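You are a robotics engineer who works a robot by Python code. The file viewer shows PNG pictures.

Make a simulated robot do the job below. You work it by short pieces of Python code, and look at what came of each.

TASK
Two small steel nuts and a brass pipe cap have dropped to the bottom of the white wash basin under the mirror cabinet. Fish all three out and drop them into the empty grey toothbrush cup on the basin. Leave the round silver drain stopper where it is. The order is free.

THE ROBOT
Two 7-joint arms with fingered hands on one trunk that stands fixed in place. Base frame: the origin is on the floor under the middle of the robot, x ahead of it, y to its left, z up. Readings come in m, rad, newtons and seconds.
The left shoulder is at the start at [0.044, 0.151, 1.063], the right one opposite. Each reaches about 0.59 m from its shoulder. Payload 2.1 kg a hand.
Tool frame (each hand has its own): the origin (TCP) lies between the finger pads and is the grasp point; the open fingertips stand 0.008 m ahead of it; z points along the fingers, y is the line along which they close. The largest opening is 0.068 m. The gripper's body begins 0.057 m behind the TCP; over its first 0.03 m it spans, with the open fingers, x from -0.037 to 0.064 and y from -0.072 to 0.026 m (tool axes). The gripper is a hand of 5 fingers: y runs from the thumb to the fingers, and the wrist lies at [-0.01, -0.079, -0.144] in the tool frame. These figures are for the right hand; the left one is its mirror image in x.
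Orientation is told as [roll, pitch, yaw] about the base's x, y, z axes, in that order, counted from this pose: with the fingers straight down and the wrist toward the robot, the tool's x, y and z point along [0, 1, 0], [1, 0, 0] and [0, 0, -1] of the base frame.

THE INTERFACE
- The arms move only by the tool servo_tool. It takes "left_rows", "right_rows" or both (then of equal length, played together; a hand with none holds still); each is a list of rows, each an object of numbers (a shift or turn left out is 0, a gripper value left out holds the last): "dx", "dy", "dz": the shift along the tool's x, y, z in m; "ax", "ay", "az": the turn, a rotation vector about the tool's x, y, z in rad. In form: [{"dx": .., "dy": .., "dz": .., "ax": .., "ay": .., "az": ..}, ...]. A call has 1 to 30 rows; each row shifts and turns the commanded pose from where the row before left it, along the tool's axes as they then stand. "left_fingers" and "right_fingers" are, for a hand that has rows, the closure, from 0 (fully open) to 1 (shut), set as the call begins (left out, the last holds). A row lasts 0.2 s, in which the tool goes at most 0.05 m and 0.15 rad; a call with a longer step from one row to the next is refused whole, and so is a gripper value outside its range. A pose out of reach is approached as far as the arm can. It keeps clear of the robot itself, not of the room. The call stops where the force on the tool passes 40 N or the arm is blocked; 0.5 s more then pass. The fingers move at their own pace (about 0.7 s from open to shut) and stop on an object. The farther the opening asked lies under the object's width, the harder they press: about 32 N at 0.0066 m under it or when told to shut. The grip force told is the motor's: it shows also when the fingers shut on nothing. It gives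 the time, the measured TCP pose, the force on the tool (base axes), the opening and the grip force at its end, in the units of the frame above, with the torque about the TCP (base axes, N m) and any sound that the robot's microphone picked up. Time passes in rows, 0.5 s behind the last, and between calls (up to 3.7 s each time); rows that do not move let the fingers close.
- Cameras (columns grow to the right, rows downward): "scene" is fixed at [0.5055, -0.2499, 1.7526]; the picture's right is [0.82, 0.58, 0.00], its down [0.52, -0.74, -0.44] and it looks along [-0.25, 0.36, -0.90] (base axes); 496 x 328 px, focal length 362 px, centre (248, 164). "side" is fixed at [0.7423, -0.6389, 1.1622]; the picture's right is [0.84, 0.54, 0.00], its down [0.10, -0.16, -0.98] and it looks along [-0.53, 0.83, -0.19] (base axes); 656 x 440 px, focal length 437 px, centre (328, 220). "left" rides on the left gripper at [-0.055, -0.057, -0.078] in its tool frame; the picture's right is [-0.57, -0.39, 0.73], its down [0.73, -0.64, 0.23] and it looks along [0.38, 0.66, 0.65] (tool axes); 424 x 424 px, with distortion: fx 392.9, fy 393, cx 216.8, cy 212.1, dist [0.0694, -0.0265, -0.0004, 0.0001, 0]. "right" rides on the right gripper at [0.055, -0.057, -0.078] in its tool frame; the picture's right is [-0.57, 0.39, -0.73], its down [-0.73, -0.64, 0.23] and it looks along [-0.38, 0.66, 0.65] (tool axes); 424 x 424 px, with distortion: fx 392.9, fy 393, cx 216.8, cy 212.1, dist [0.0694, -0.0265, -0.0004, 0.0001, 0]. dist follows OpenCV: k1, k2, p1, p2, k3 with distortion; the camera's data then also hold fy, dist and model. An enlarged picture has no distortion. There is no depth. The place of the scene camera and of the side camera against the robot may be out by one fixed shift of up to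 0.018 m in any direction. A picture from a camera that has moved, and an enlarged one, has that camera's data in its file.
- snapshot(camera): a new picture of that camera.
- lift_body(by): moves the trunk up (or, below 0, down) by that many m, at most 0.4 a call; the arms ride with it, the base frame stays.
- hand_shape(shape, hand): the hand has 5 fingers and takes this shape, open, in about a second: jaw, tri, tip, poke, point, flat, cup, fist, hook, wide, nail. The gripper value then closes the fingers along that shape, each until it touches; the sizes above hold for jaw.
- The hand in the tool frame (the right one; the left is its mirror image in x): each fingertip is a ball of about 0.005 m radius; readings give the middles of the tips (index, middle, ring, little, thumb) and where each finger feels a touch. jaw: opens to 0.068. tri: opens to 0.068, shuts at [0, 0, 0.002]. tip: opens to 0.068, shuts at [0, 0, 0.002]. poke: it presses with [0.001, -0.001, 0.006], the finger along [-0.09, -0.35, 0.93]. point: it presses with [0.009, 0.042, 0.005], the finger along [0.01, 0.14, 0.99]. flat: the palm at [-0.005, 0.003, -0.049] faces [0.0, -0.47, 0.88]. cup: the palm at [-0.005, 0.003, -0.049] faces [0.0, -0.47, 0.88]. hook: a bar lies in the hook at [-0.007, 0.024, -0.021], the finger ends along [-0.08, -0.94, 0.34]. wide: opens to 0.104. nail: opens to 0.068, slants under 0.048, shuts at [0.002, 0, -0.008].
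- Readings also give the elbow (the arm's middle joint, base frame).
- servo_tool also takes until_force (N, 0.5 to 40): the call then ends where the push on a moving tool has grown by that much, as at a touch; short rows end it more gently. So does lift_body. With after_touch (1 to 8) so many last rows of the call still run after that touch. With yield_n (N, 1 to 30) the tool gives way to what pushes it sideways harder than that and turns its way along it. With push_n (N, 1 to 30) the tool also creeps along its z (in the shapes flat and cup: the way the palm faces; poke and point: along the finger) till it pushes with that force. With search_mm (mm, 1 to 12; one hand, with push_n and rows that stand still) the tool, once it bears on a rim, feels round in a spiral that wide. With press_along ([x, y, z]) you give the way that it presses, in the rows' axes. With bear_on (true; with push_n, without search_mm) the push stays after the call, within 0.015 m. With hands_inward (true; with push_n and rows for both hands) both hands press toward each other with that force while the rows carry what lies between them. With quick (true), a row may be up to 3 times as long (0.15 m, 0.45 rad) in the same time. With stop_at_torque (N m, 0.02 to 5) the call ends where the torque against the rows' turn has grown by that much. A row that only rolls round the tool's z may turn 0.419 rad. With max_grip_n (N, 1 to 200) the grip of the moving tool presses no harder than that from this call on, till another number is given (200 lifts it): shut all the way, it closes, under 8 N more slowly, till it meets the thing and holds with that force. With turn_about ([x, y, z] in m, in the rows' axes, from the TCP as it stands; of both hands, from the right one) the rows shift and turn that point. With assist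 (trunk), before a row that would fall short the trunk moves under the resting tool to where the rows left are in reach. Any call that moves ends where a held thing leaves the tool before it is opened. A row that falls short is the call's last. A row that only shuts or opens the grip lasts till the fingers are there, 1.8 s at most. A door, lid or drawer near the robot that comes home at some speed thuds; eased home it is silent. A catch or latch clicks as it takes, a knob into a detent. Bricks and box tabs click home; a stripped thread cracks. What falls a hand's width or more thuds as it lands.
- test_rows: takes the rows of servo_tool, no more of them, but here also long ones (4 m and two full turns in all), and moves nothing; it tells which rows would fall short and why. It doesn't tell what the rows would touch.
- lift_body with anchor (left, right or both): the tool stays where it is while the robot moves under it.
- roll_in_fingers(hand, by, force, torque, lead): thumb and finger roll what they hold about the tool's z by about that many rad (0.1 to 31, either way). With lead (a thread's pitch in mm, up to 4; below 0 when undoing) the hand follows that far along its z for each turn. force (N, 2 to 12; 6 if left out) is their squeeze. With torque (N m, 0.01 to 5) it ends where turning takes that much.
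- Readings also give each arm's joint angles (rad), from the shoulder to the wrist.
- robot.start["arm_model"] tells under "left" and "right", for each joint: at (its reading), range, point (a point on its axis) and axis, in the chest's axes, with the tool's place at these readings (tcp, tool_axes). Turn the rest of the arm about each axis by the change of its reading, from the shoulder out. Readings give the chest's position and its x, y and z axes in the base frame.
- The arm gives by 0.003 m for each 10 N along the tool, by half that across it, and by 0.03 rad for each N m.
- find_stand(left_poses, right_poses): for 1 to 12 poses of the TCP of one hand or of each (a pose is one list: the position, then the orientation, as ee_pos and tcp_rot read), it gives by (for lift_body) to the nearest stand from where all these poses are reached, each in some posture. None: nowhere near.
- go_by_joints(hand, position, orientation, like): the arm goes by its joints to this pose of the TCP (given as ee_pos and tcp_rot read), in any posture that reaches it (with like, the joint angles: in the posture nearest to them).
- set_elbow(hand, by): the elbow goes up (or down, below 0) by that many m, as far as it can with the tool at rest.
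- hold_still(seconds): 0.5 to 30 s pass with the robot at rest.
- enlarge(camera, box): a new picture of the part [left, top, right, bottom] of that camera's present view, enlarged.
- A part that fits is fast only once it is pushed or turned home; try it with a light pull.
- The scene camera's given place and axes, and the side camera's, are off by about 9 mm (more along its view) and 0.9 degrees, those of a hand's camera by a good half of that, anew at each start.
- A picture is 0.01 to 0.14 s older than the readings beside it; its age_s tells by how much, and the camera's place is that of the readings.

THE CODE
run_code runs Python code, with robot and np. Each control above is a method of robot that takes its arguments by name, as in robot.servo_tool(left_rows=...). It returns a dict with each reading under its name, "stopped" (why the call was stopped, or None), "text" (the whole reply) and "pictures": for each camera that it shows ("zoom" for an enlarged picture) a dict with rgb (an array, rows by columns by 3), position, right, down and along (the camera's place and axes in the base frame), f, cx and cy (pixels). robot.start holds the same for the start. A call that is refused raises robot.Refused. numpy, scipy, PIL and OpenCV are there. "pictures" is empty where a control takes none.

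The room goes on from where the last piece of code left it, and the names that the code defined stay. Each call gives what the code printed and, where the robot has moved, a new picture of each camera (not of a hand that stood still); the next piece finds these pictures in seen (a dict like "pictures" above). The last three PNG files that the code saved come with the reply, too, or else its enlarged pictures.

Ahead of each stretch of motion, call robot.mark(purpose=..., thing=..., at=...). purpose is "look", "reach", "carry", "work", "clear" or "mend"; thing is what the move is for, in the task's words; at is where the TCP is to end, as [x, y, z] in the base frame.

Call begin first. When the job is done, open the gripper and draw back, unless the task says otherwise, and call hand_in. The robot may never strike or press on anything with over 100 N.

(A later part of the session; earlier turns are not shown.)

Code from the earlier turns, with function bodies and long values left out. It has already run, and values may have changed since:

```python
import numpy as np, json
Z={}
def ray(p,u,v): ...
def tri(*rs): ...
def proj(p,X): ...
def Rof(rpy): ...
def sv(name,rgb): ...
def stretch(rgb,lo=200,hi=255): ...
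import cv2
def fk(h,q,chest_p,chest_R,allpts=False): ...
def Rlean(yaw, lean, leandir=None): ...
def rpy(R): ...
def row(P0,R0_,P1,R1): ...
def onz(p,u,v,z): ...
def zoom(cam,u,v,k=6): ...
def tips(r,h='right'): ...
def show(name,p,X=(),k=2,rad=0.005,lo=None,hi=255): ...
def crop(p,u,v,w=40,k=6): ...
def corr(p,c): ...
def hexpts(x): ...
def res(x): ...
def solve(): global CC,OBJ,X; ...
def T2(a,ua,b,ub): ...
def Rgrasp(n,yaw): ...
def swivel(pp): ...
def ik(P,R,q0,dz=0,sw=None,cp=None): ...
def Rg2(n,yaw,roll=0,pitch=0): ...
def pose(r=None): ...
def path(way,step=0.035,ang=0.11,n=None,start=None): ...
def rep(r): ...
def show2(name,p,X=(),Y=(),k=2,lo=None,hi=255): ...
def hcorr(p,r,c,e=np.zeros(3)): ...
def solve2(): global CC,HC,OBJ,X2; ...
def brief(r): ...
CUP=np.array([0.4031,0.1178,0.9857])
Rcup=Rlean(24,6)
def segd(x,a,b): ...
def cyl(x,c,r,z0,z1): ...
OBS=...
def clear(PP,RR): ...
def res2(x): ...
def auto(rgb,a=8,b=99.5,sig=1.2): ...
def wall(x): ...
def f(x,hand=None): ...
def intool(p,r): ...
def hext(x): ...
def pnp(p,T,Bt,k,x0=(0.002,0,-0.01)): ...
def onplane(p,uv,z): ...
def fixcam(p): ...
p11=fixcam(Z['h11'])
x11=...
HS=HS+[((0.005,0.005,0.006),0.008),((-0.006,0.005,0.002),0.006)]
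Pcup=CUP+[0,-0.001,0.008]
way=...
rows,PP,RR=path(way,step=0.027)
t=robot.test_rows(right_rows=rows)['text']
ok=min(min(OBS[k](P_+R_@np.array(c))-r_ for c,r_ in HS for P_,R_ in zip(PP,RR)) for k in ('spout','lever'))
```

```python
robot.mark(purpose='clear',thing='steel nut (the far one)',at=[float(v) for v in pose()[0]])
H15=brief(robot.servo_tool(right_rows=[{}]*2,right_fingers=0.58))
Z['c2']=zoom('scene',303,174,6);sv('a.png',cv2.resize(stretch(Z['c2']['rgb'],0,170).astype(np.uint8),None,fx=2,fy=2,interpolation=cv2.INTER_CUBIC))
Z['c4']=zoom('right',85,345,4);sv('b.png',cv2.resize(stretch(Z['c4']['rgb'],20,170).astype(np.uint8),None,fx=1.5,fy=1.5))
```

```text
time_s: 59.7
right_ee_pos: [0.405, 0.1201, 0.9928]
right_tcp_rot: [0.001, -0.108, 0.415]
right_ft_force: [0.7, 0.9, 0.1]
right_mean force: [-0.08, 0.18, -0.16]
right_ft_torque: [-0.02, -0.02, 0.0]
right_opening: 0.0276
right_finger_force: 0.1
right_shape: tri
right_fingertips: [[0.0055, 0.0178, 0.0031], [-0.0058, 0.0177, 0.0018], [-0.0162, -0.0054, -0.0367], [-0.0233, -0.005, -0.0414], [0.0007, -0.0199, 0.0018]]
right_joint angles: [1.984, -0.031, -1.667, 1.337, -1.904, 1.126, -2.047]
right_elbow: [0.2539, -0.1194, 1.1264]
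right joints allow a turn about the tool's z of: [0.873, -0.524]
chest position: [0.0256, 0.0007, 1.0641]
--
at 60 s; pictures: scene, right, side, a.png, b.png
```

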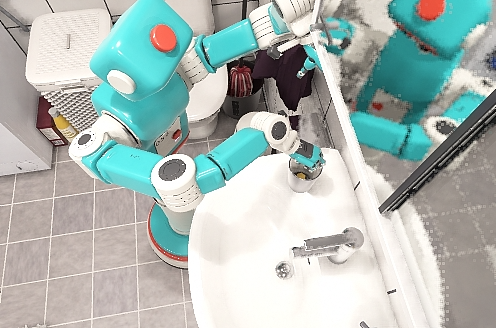

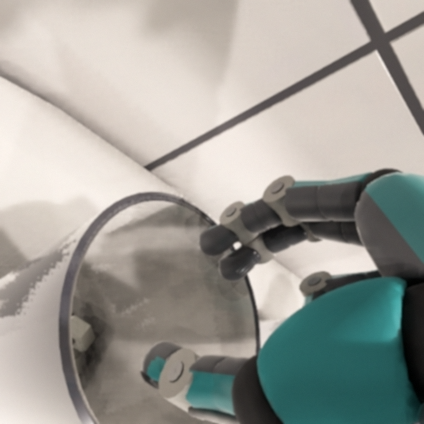

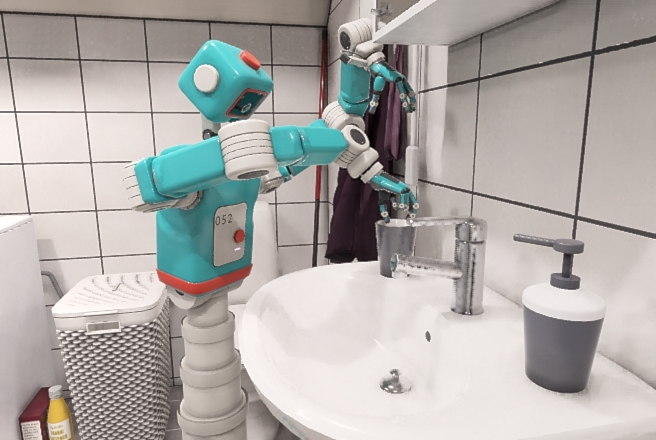

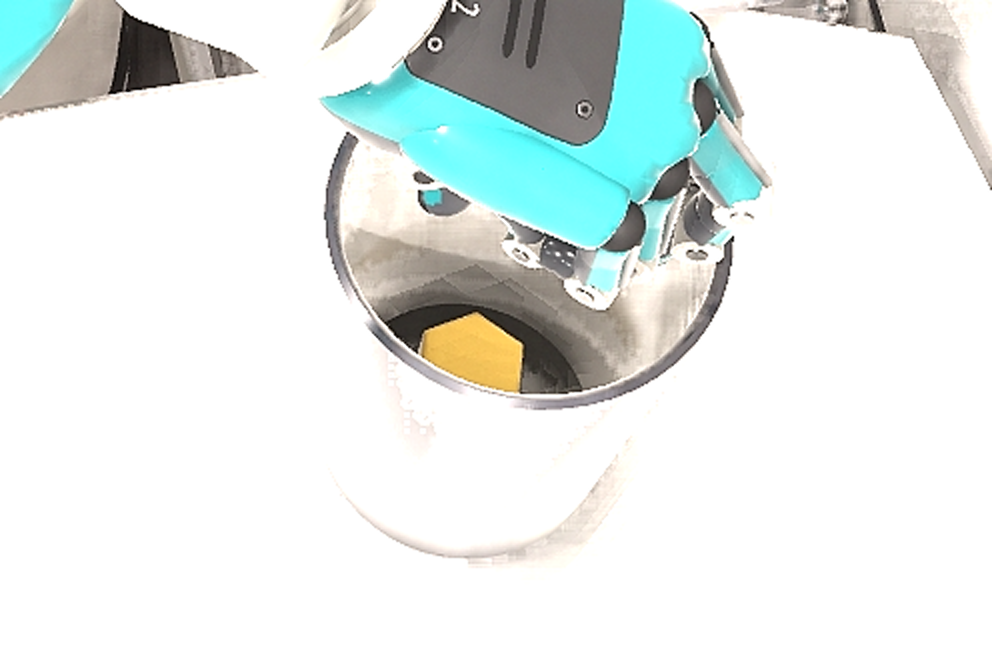

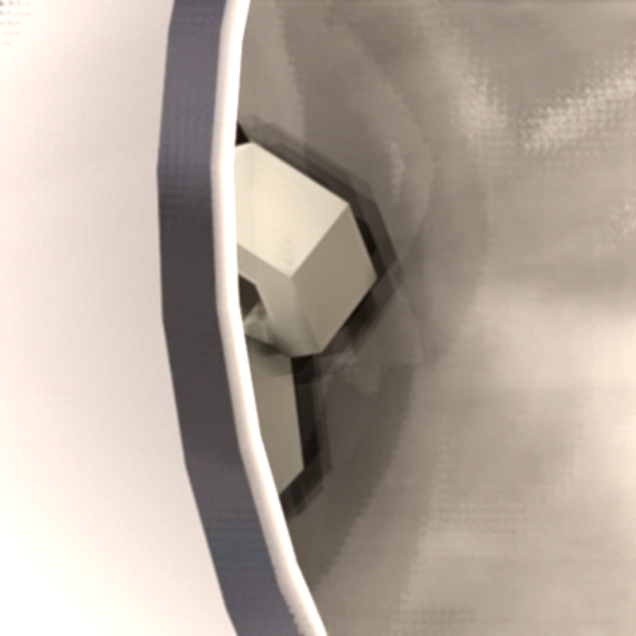

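```python
P,R=pose();Pend=np.array([0.335,-0.08,1.07]);Rend=Rlean(8,5)
robot.mark(purpose='clear',thing='toothbrush cup',at=[float(v) for v in Pend])
rows,PP,RR=path([(P+[-0.003,-0.008,0.028],R),([0.375,0.04,1.05],Rlean(18,6)),(Pend,Rend)],step=0.035);print(PP.round(3));clear(PP,RR)
t=robot.test_rows(right_rows=rows)['text'];print(t)
if 'every row' in t:
    brief(robot.servo_tool(right_rows=rows[:2]))
    brief(robot.servo_tool(right_rows=rows[2:],right_fingers=0.0))
    Z['e1']=robot.enlarge(camera='scene',box=[245,225,325,305])['pictures']['zoom']
    Z['e2']=robot.enlarge(camera='scene',box=[260,135,380,275])['pictures']['zoom']
    Z['e3']=robot.enlarge(camera='side',box=[350,190,510,330])['pictures']['zoom']
    sv('a.png',np.hstack([Z['sc1']['rgb'],Z['e1']['rgb']]));sv('b.png',np.hstack([Z['sc2']['rgb'],Z['e2']['rgb']]));sv('c.png',np.hstack([Z['si2']['rgb'],Z['e3']['rgb']]))
```

```text
[[ 0.405  0.12   0.993]
 [ 0.404  0.116  1.012]
 [ 0.398  0.101  1.031]
 [ 0.386  0.071  1.042]
 [ 0.375  0.04   1.05 ]
 [ 0.365  0.011  1.057]
 [ 0.355 -0.018  1.063]
 [ 0.345 -0.048  1.067]
 [ 0.338 -0.069  1.069]
 [ 0.335 -0.08   1.07 ]]
spout [0.146, 0.151, 0.152, 0.144, 0.135, 0.132, 0.135, 0.141, 0.145, 0.148] sphere 5
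lever [0.137, 0.135, 0.13, 0.119, 0.109, 0.108, 0.113, 0.122, 0.129, 0.134] sphere 5
cup [-0.007, 0.012, 0.031, 0.043, 0.061, 0.086, 0.113, 0.142, 0.163, 0.173] sphere 11
stopper [0.26, 0.272, 0.279, 0.278, 0.276, 0.276, 0.279, 0.284, 0.288, 0.29] sphere 12
wall [0.156, 0.156, 0.156, 0.156, 0.156, 0.156, 0.156, 0.156, 0.156, 0.156] sphere 0
every row is in reach
right fingertips at the last pose, as now bent (base frame): [[0.35, -0.073, 1.07], [0.352, -0.085, 1.07], [0.327, -0.098, 1.106], [0.328, -0.106, 1.111], [0.314, -0.084, 1.067]]
time_s: 60.6
right_ee_pos: [0.3955, 0.0989, 1.0342]
right_tcp_rot: [0.002, -0.108, 0.388]
right_ft_force: [0.4, 0.2, 0.0]
right_ft_torque: [0.01, 0.0, 0.01]
right_opening: 0.0276
right_finger_force: 0.0
right_shape: tri
right_fingertips: [[0.0055, 0.0178, 0.0031], [-0.0058, 0.0177, 0.0018], [-0.0162, -0.0054, -0.0367], [-0.0233, -0.005, -0.0414], [0.0007, -0.0199, 0.0018]]
right_joint angles: [2.084, 0.058, -1.604, 1.422, -1.822, 1.218, -2.058]
right_elbow: [0.2453, -0.1381, 1.1472]
right joints allow a turn about the tool's z of: [0.873, -0.524]
chest position: [0.0256, 0.0006, 1.0641]
--
time_s: 63.0
right_ee_pos: [0.3338, -0.0814, 1.0698]
right_tcp_rot: [-0.001, -0.09, 0.137]
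right_ft_force: [0.2, -1.0, -0.2]
right_ft_torque: [-0.01, 0.0, 0.02]
right_opening: 0.0654
right_finger_force: 0.0
right_shape: tri
right_fingertips: [[0.0063, 0.0366, 0.0026], [-0.0065, 0.0388, 0.0029], [-0.0162, -0.0054, -0.0367], [-0.0233, -0.005, -0.0414], [-0.0003, -0.0385, 0.0013]]
right_joint angles: [2.257, 0.812, -1.511, 2.122, -1.665, 1.492, -1.939]
right_elbow: [0.1832, -0.2918, 1.1545]
right joints allow a turn about the tool's z of: [2.618, -0.698]
chest position: [0.0256, -0.0007, 1.0637]
--
at 63 s; pictures: scene, right, side, a.png, b.png, c.png
```

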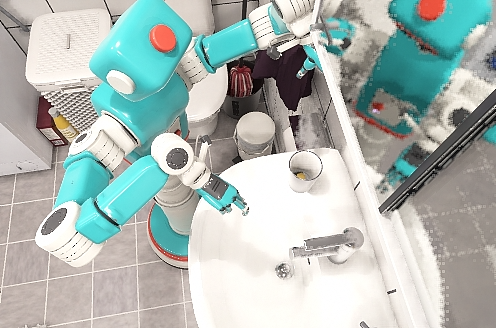

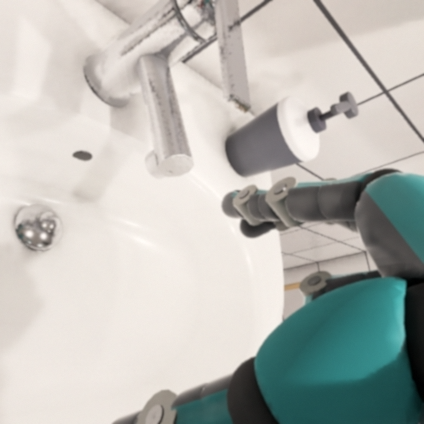

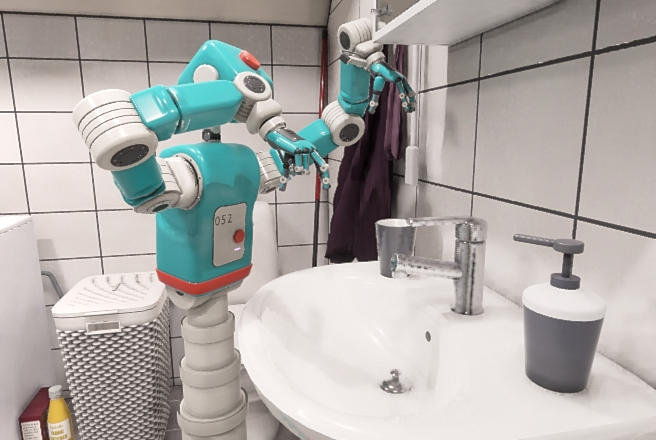

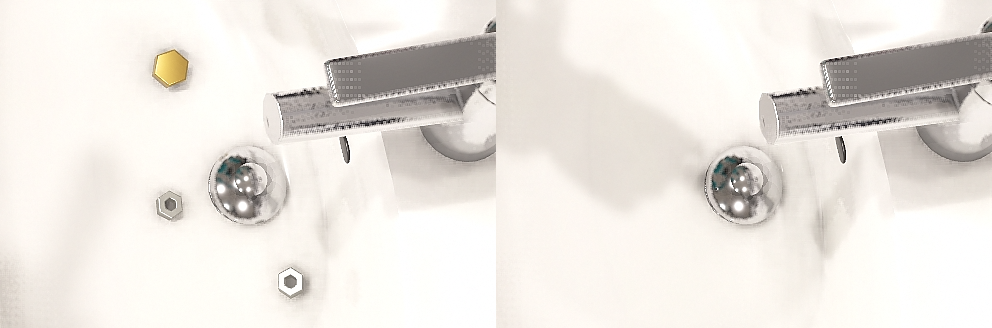

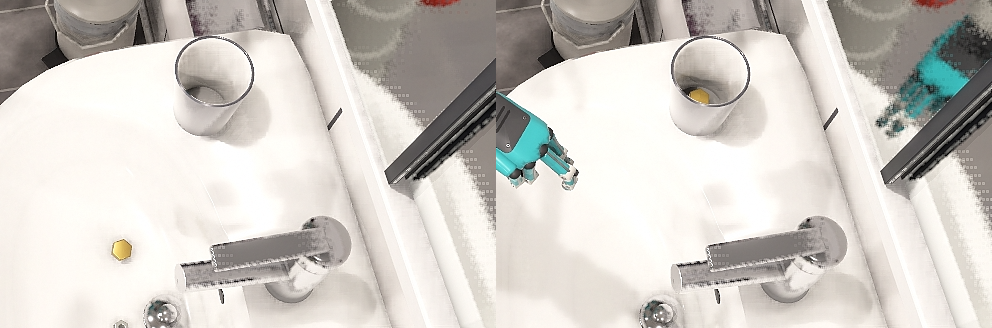

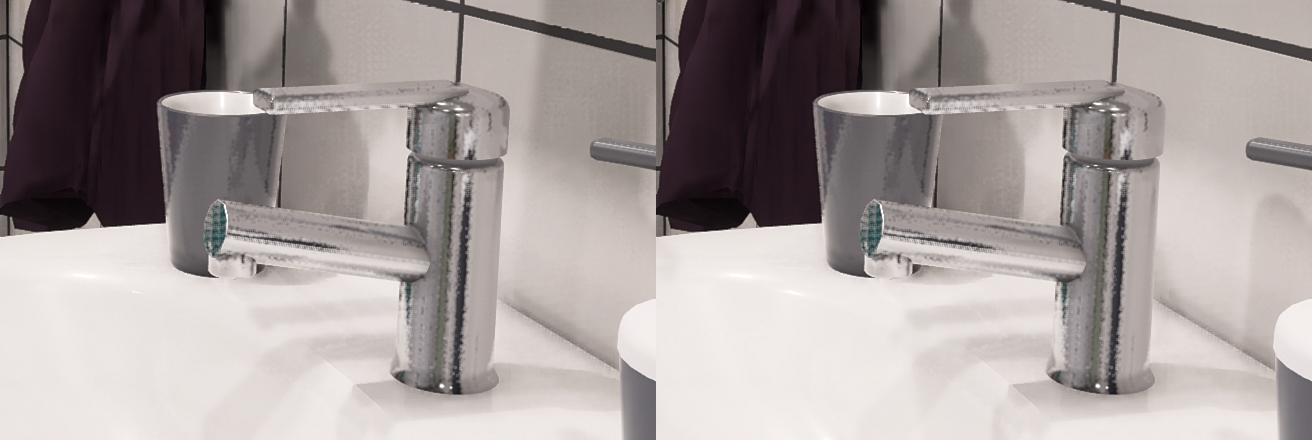

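Request:
hand_in()

```text
Handed in.
```

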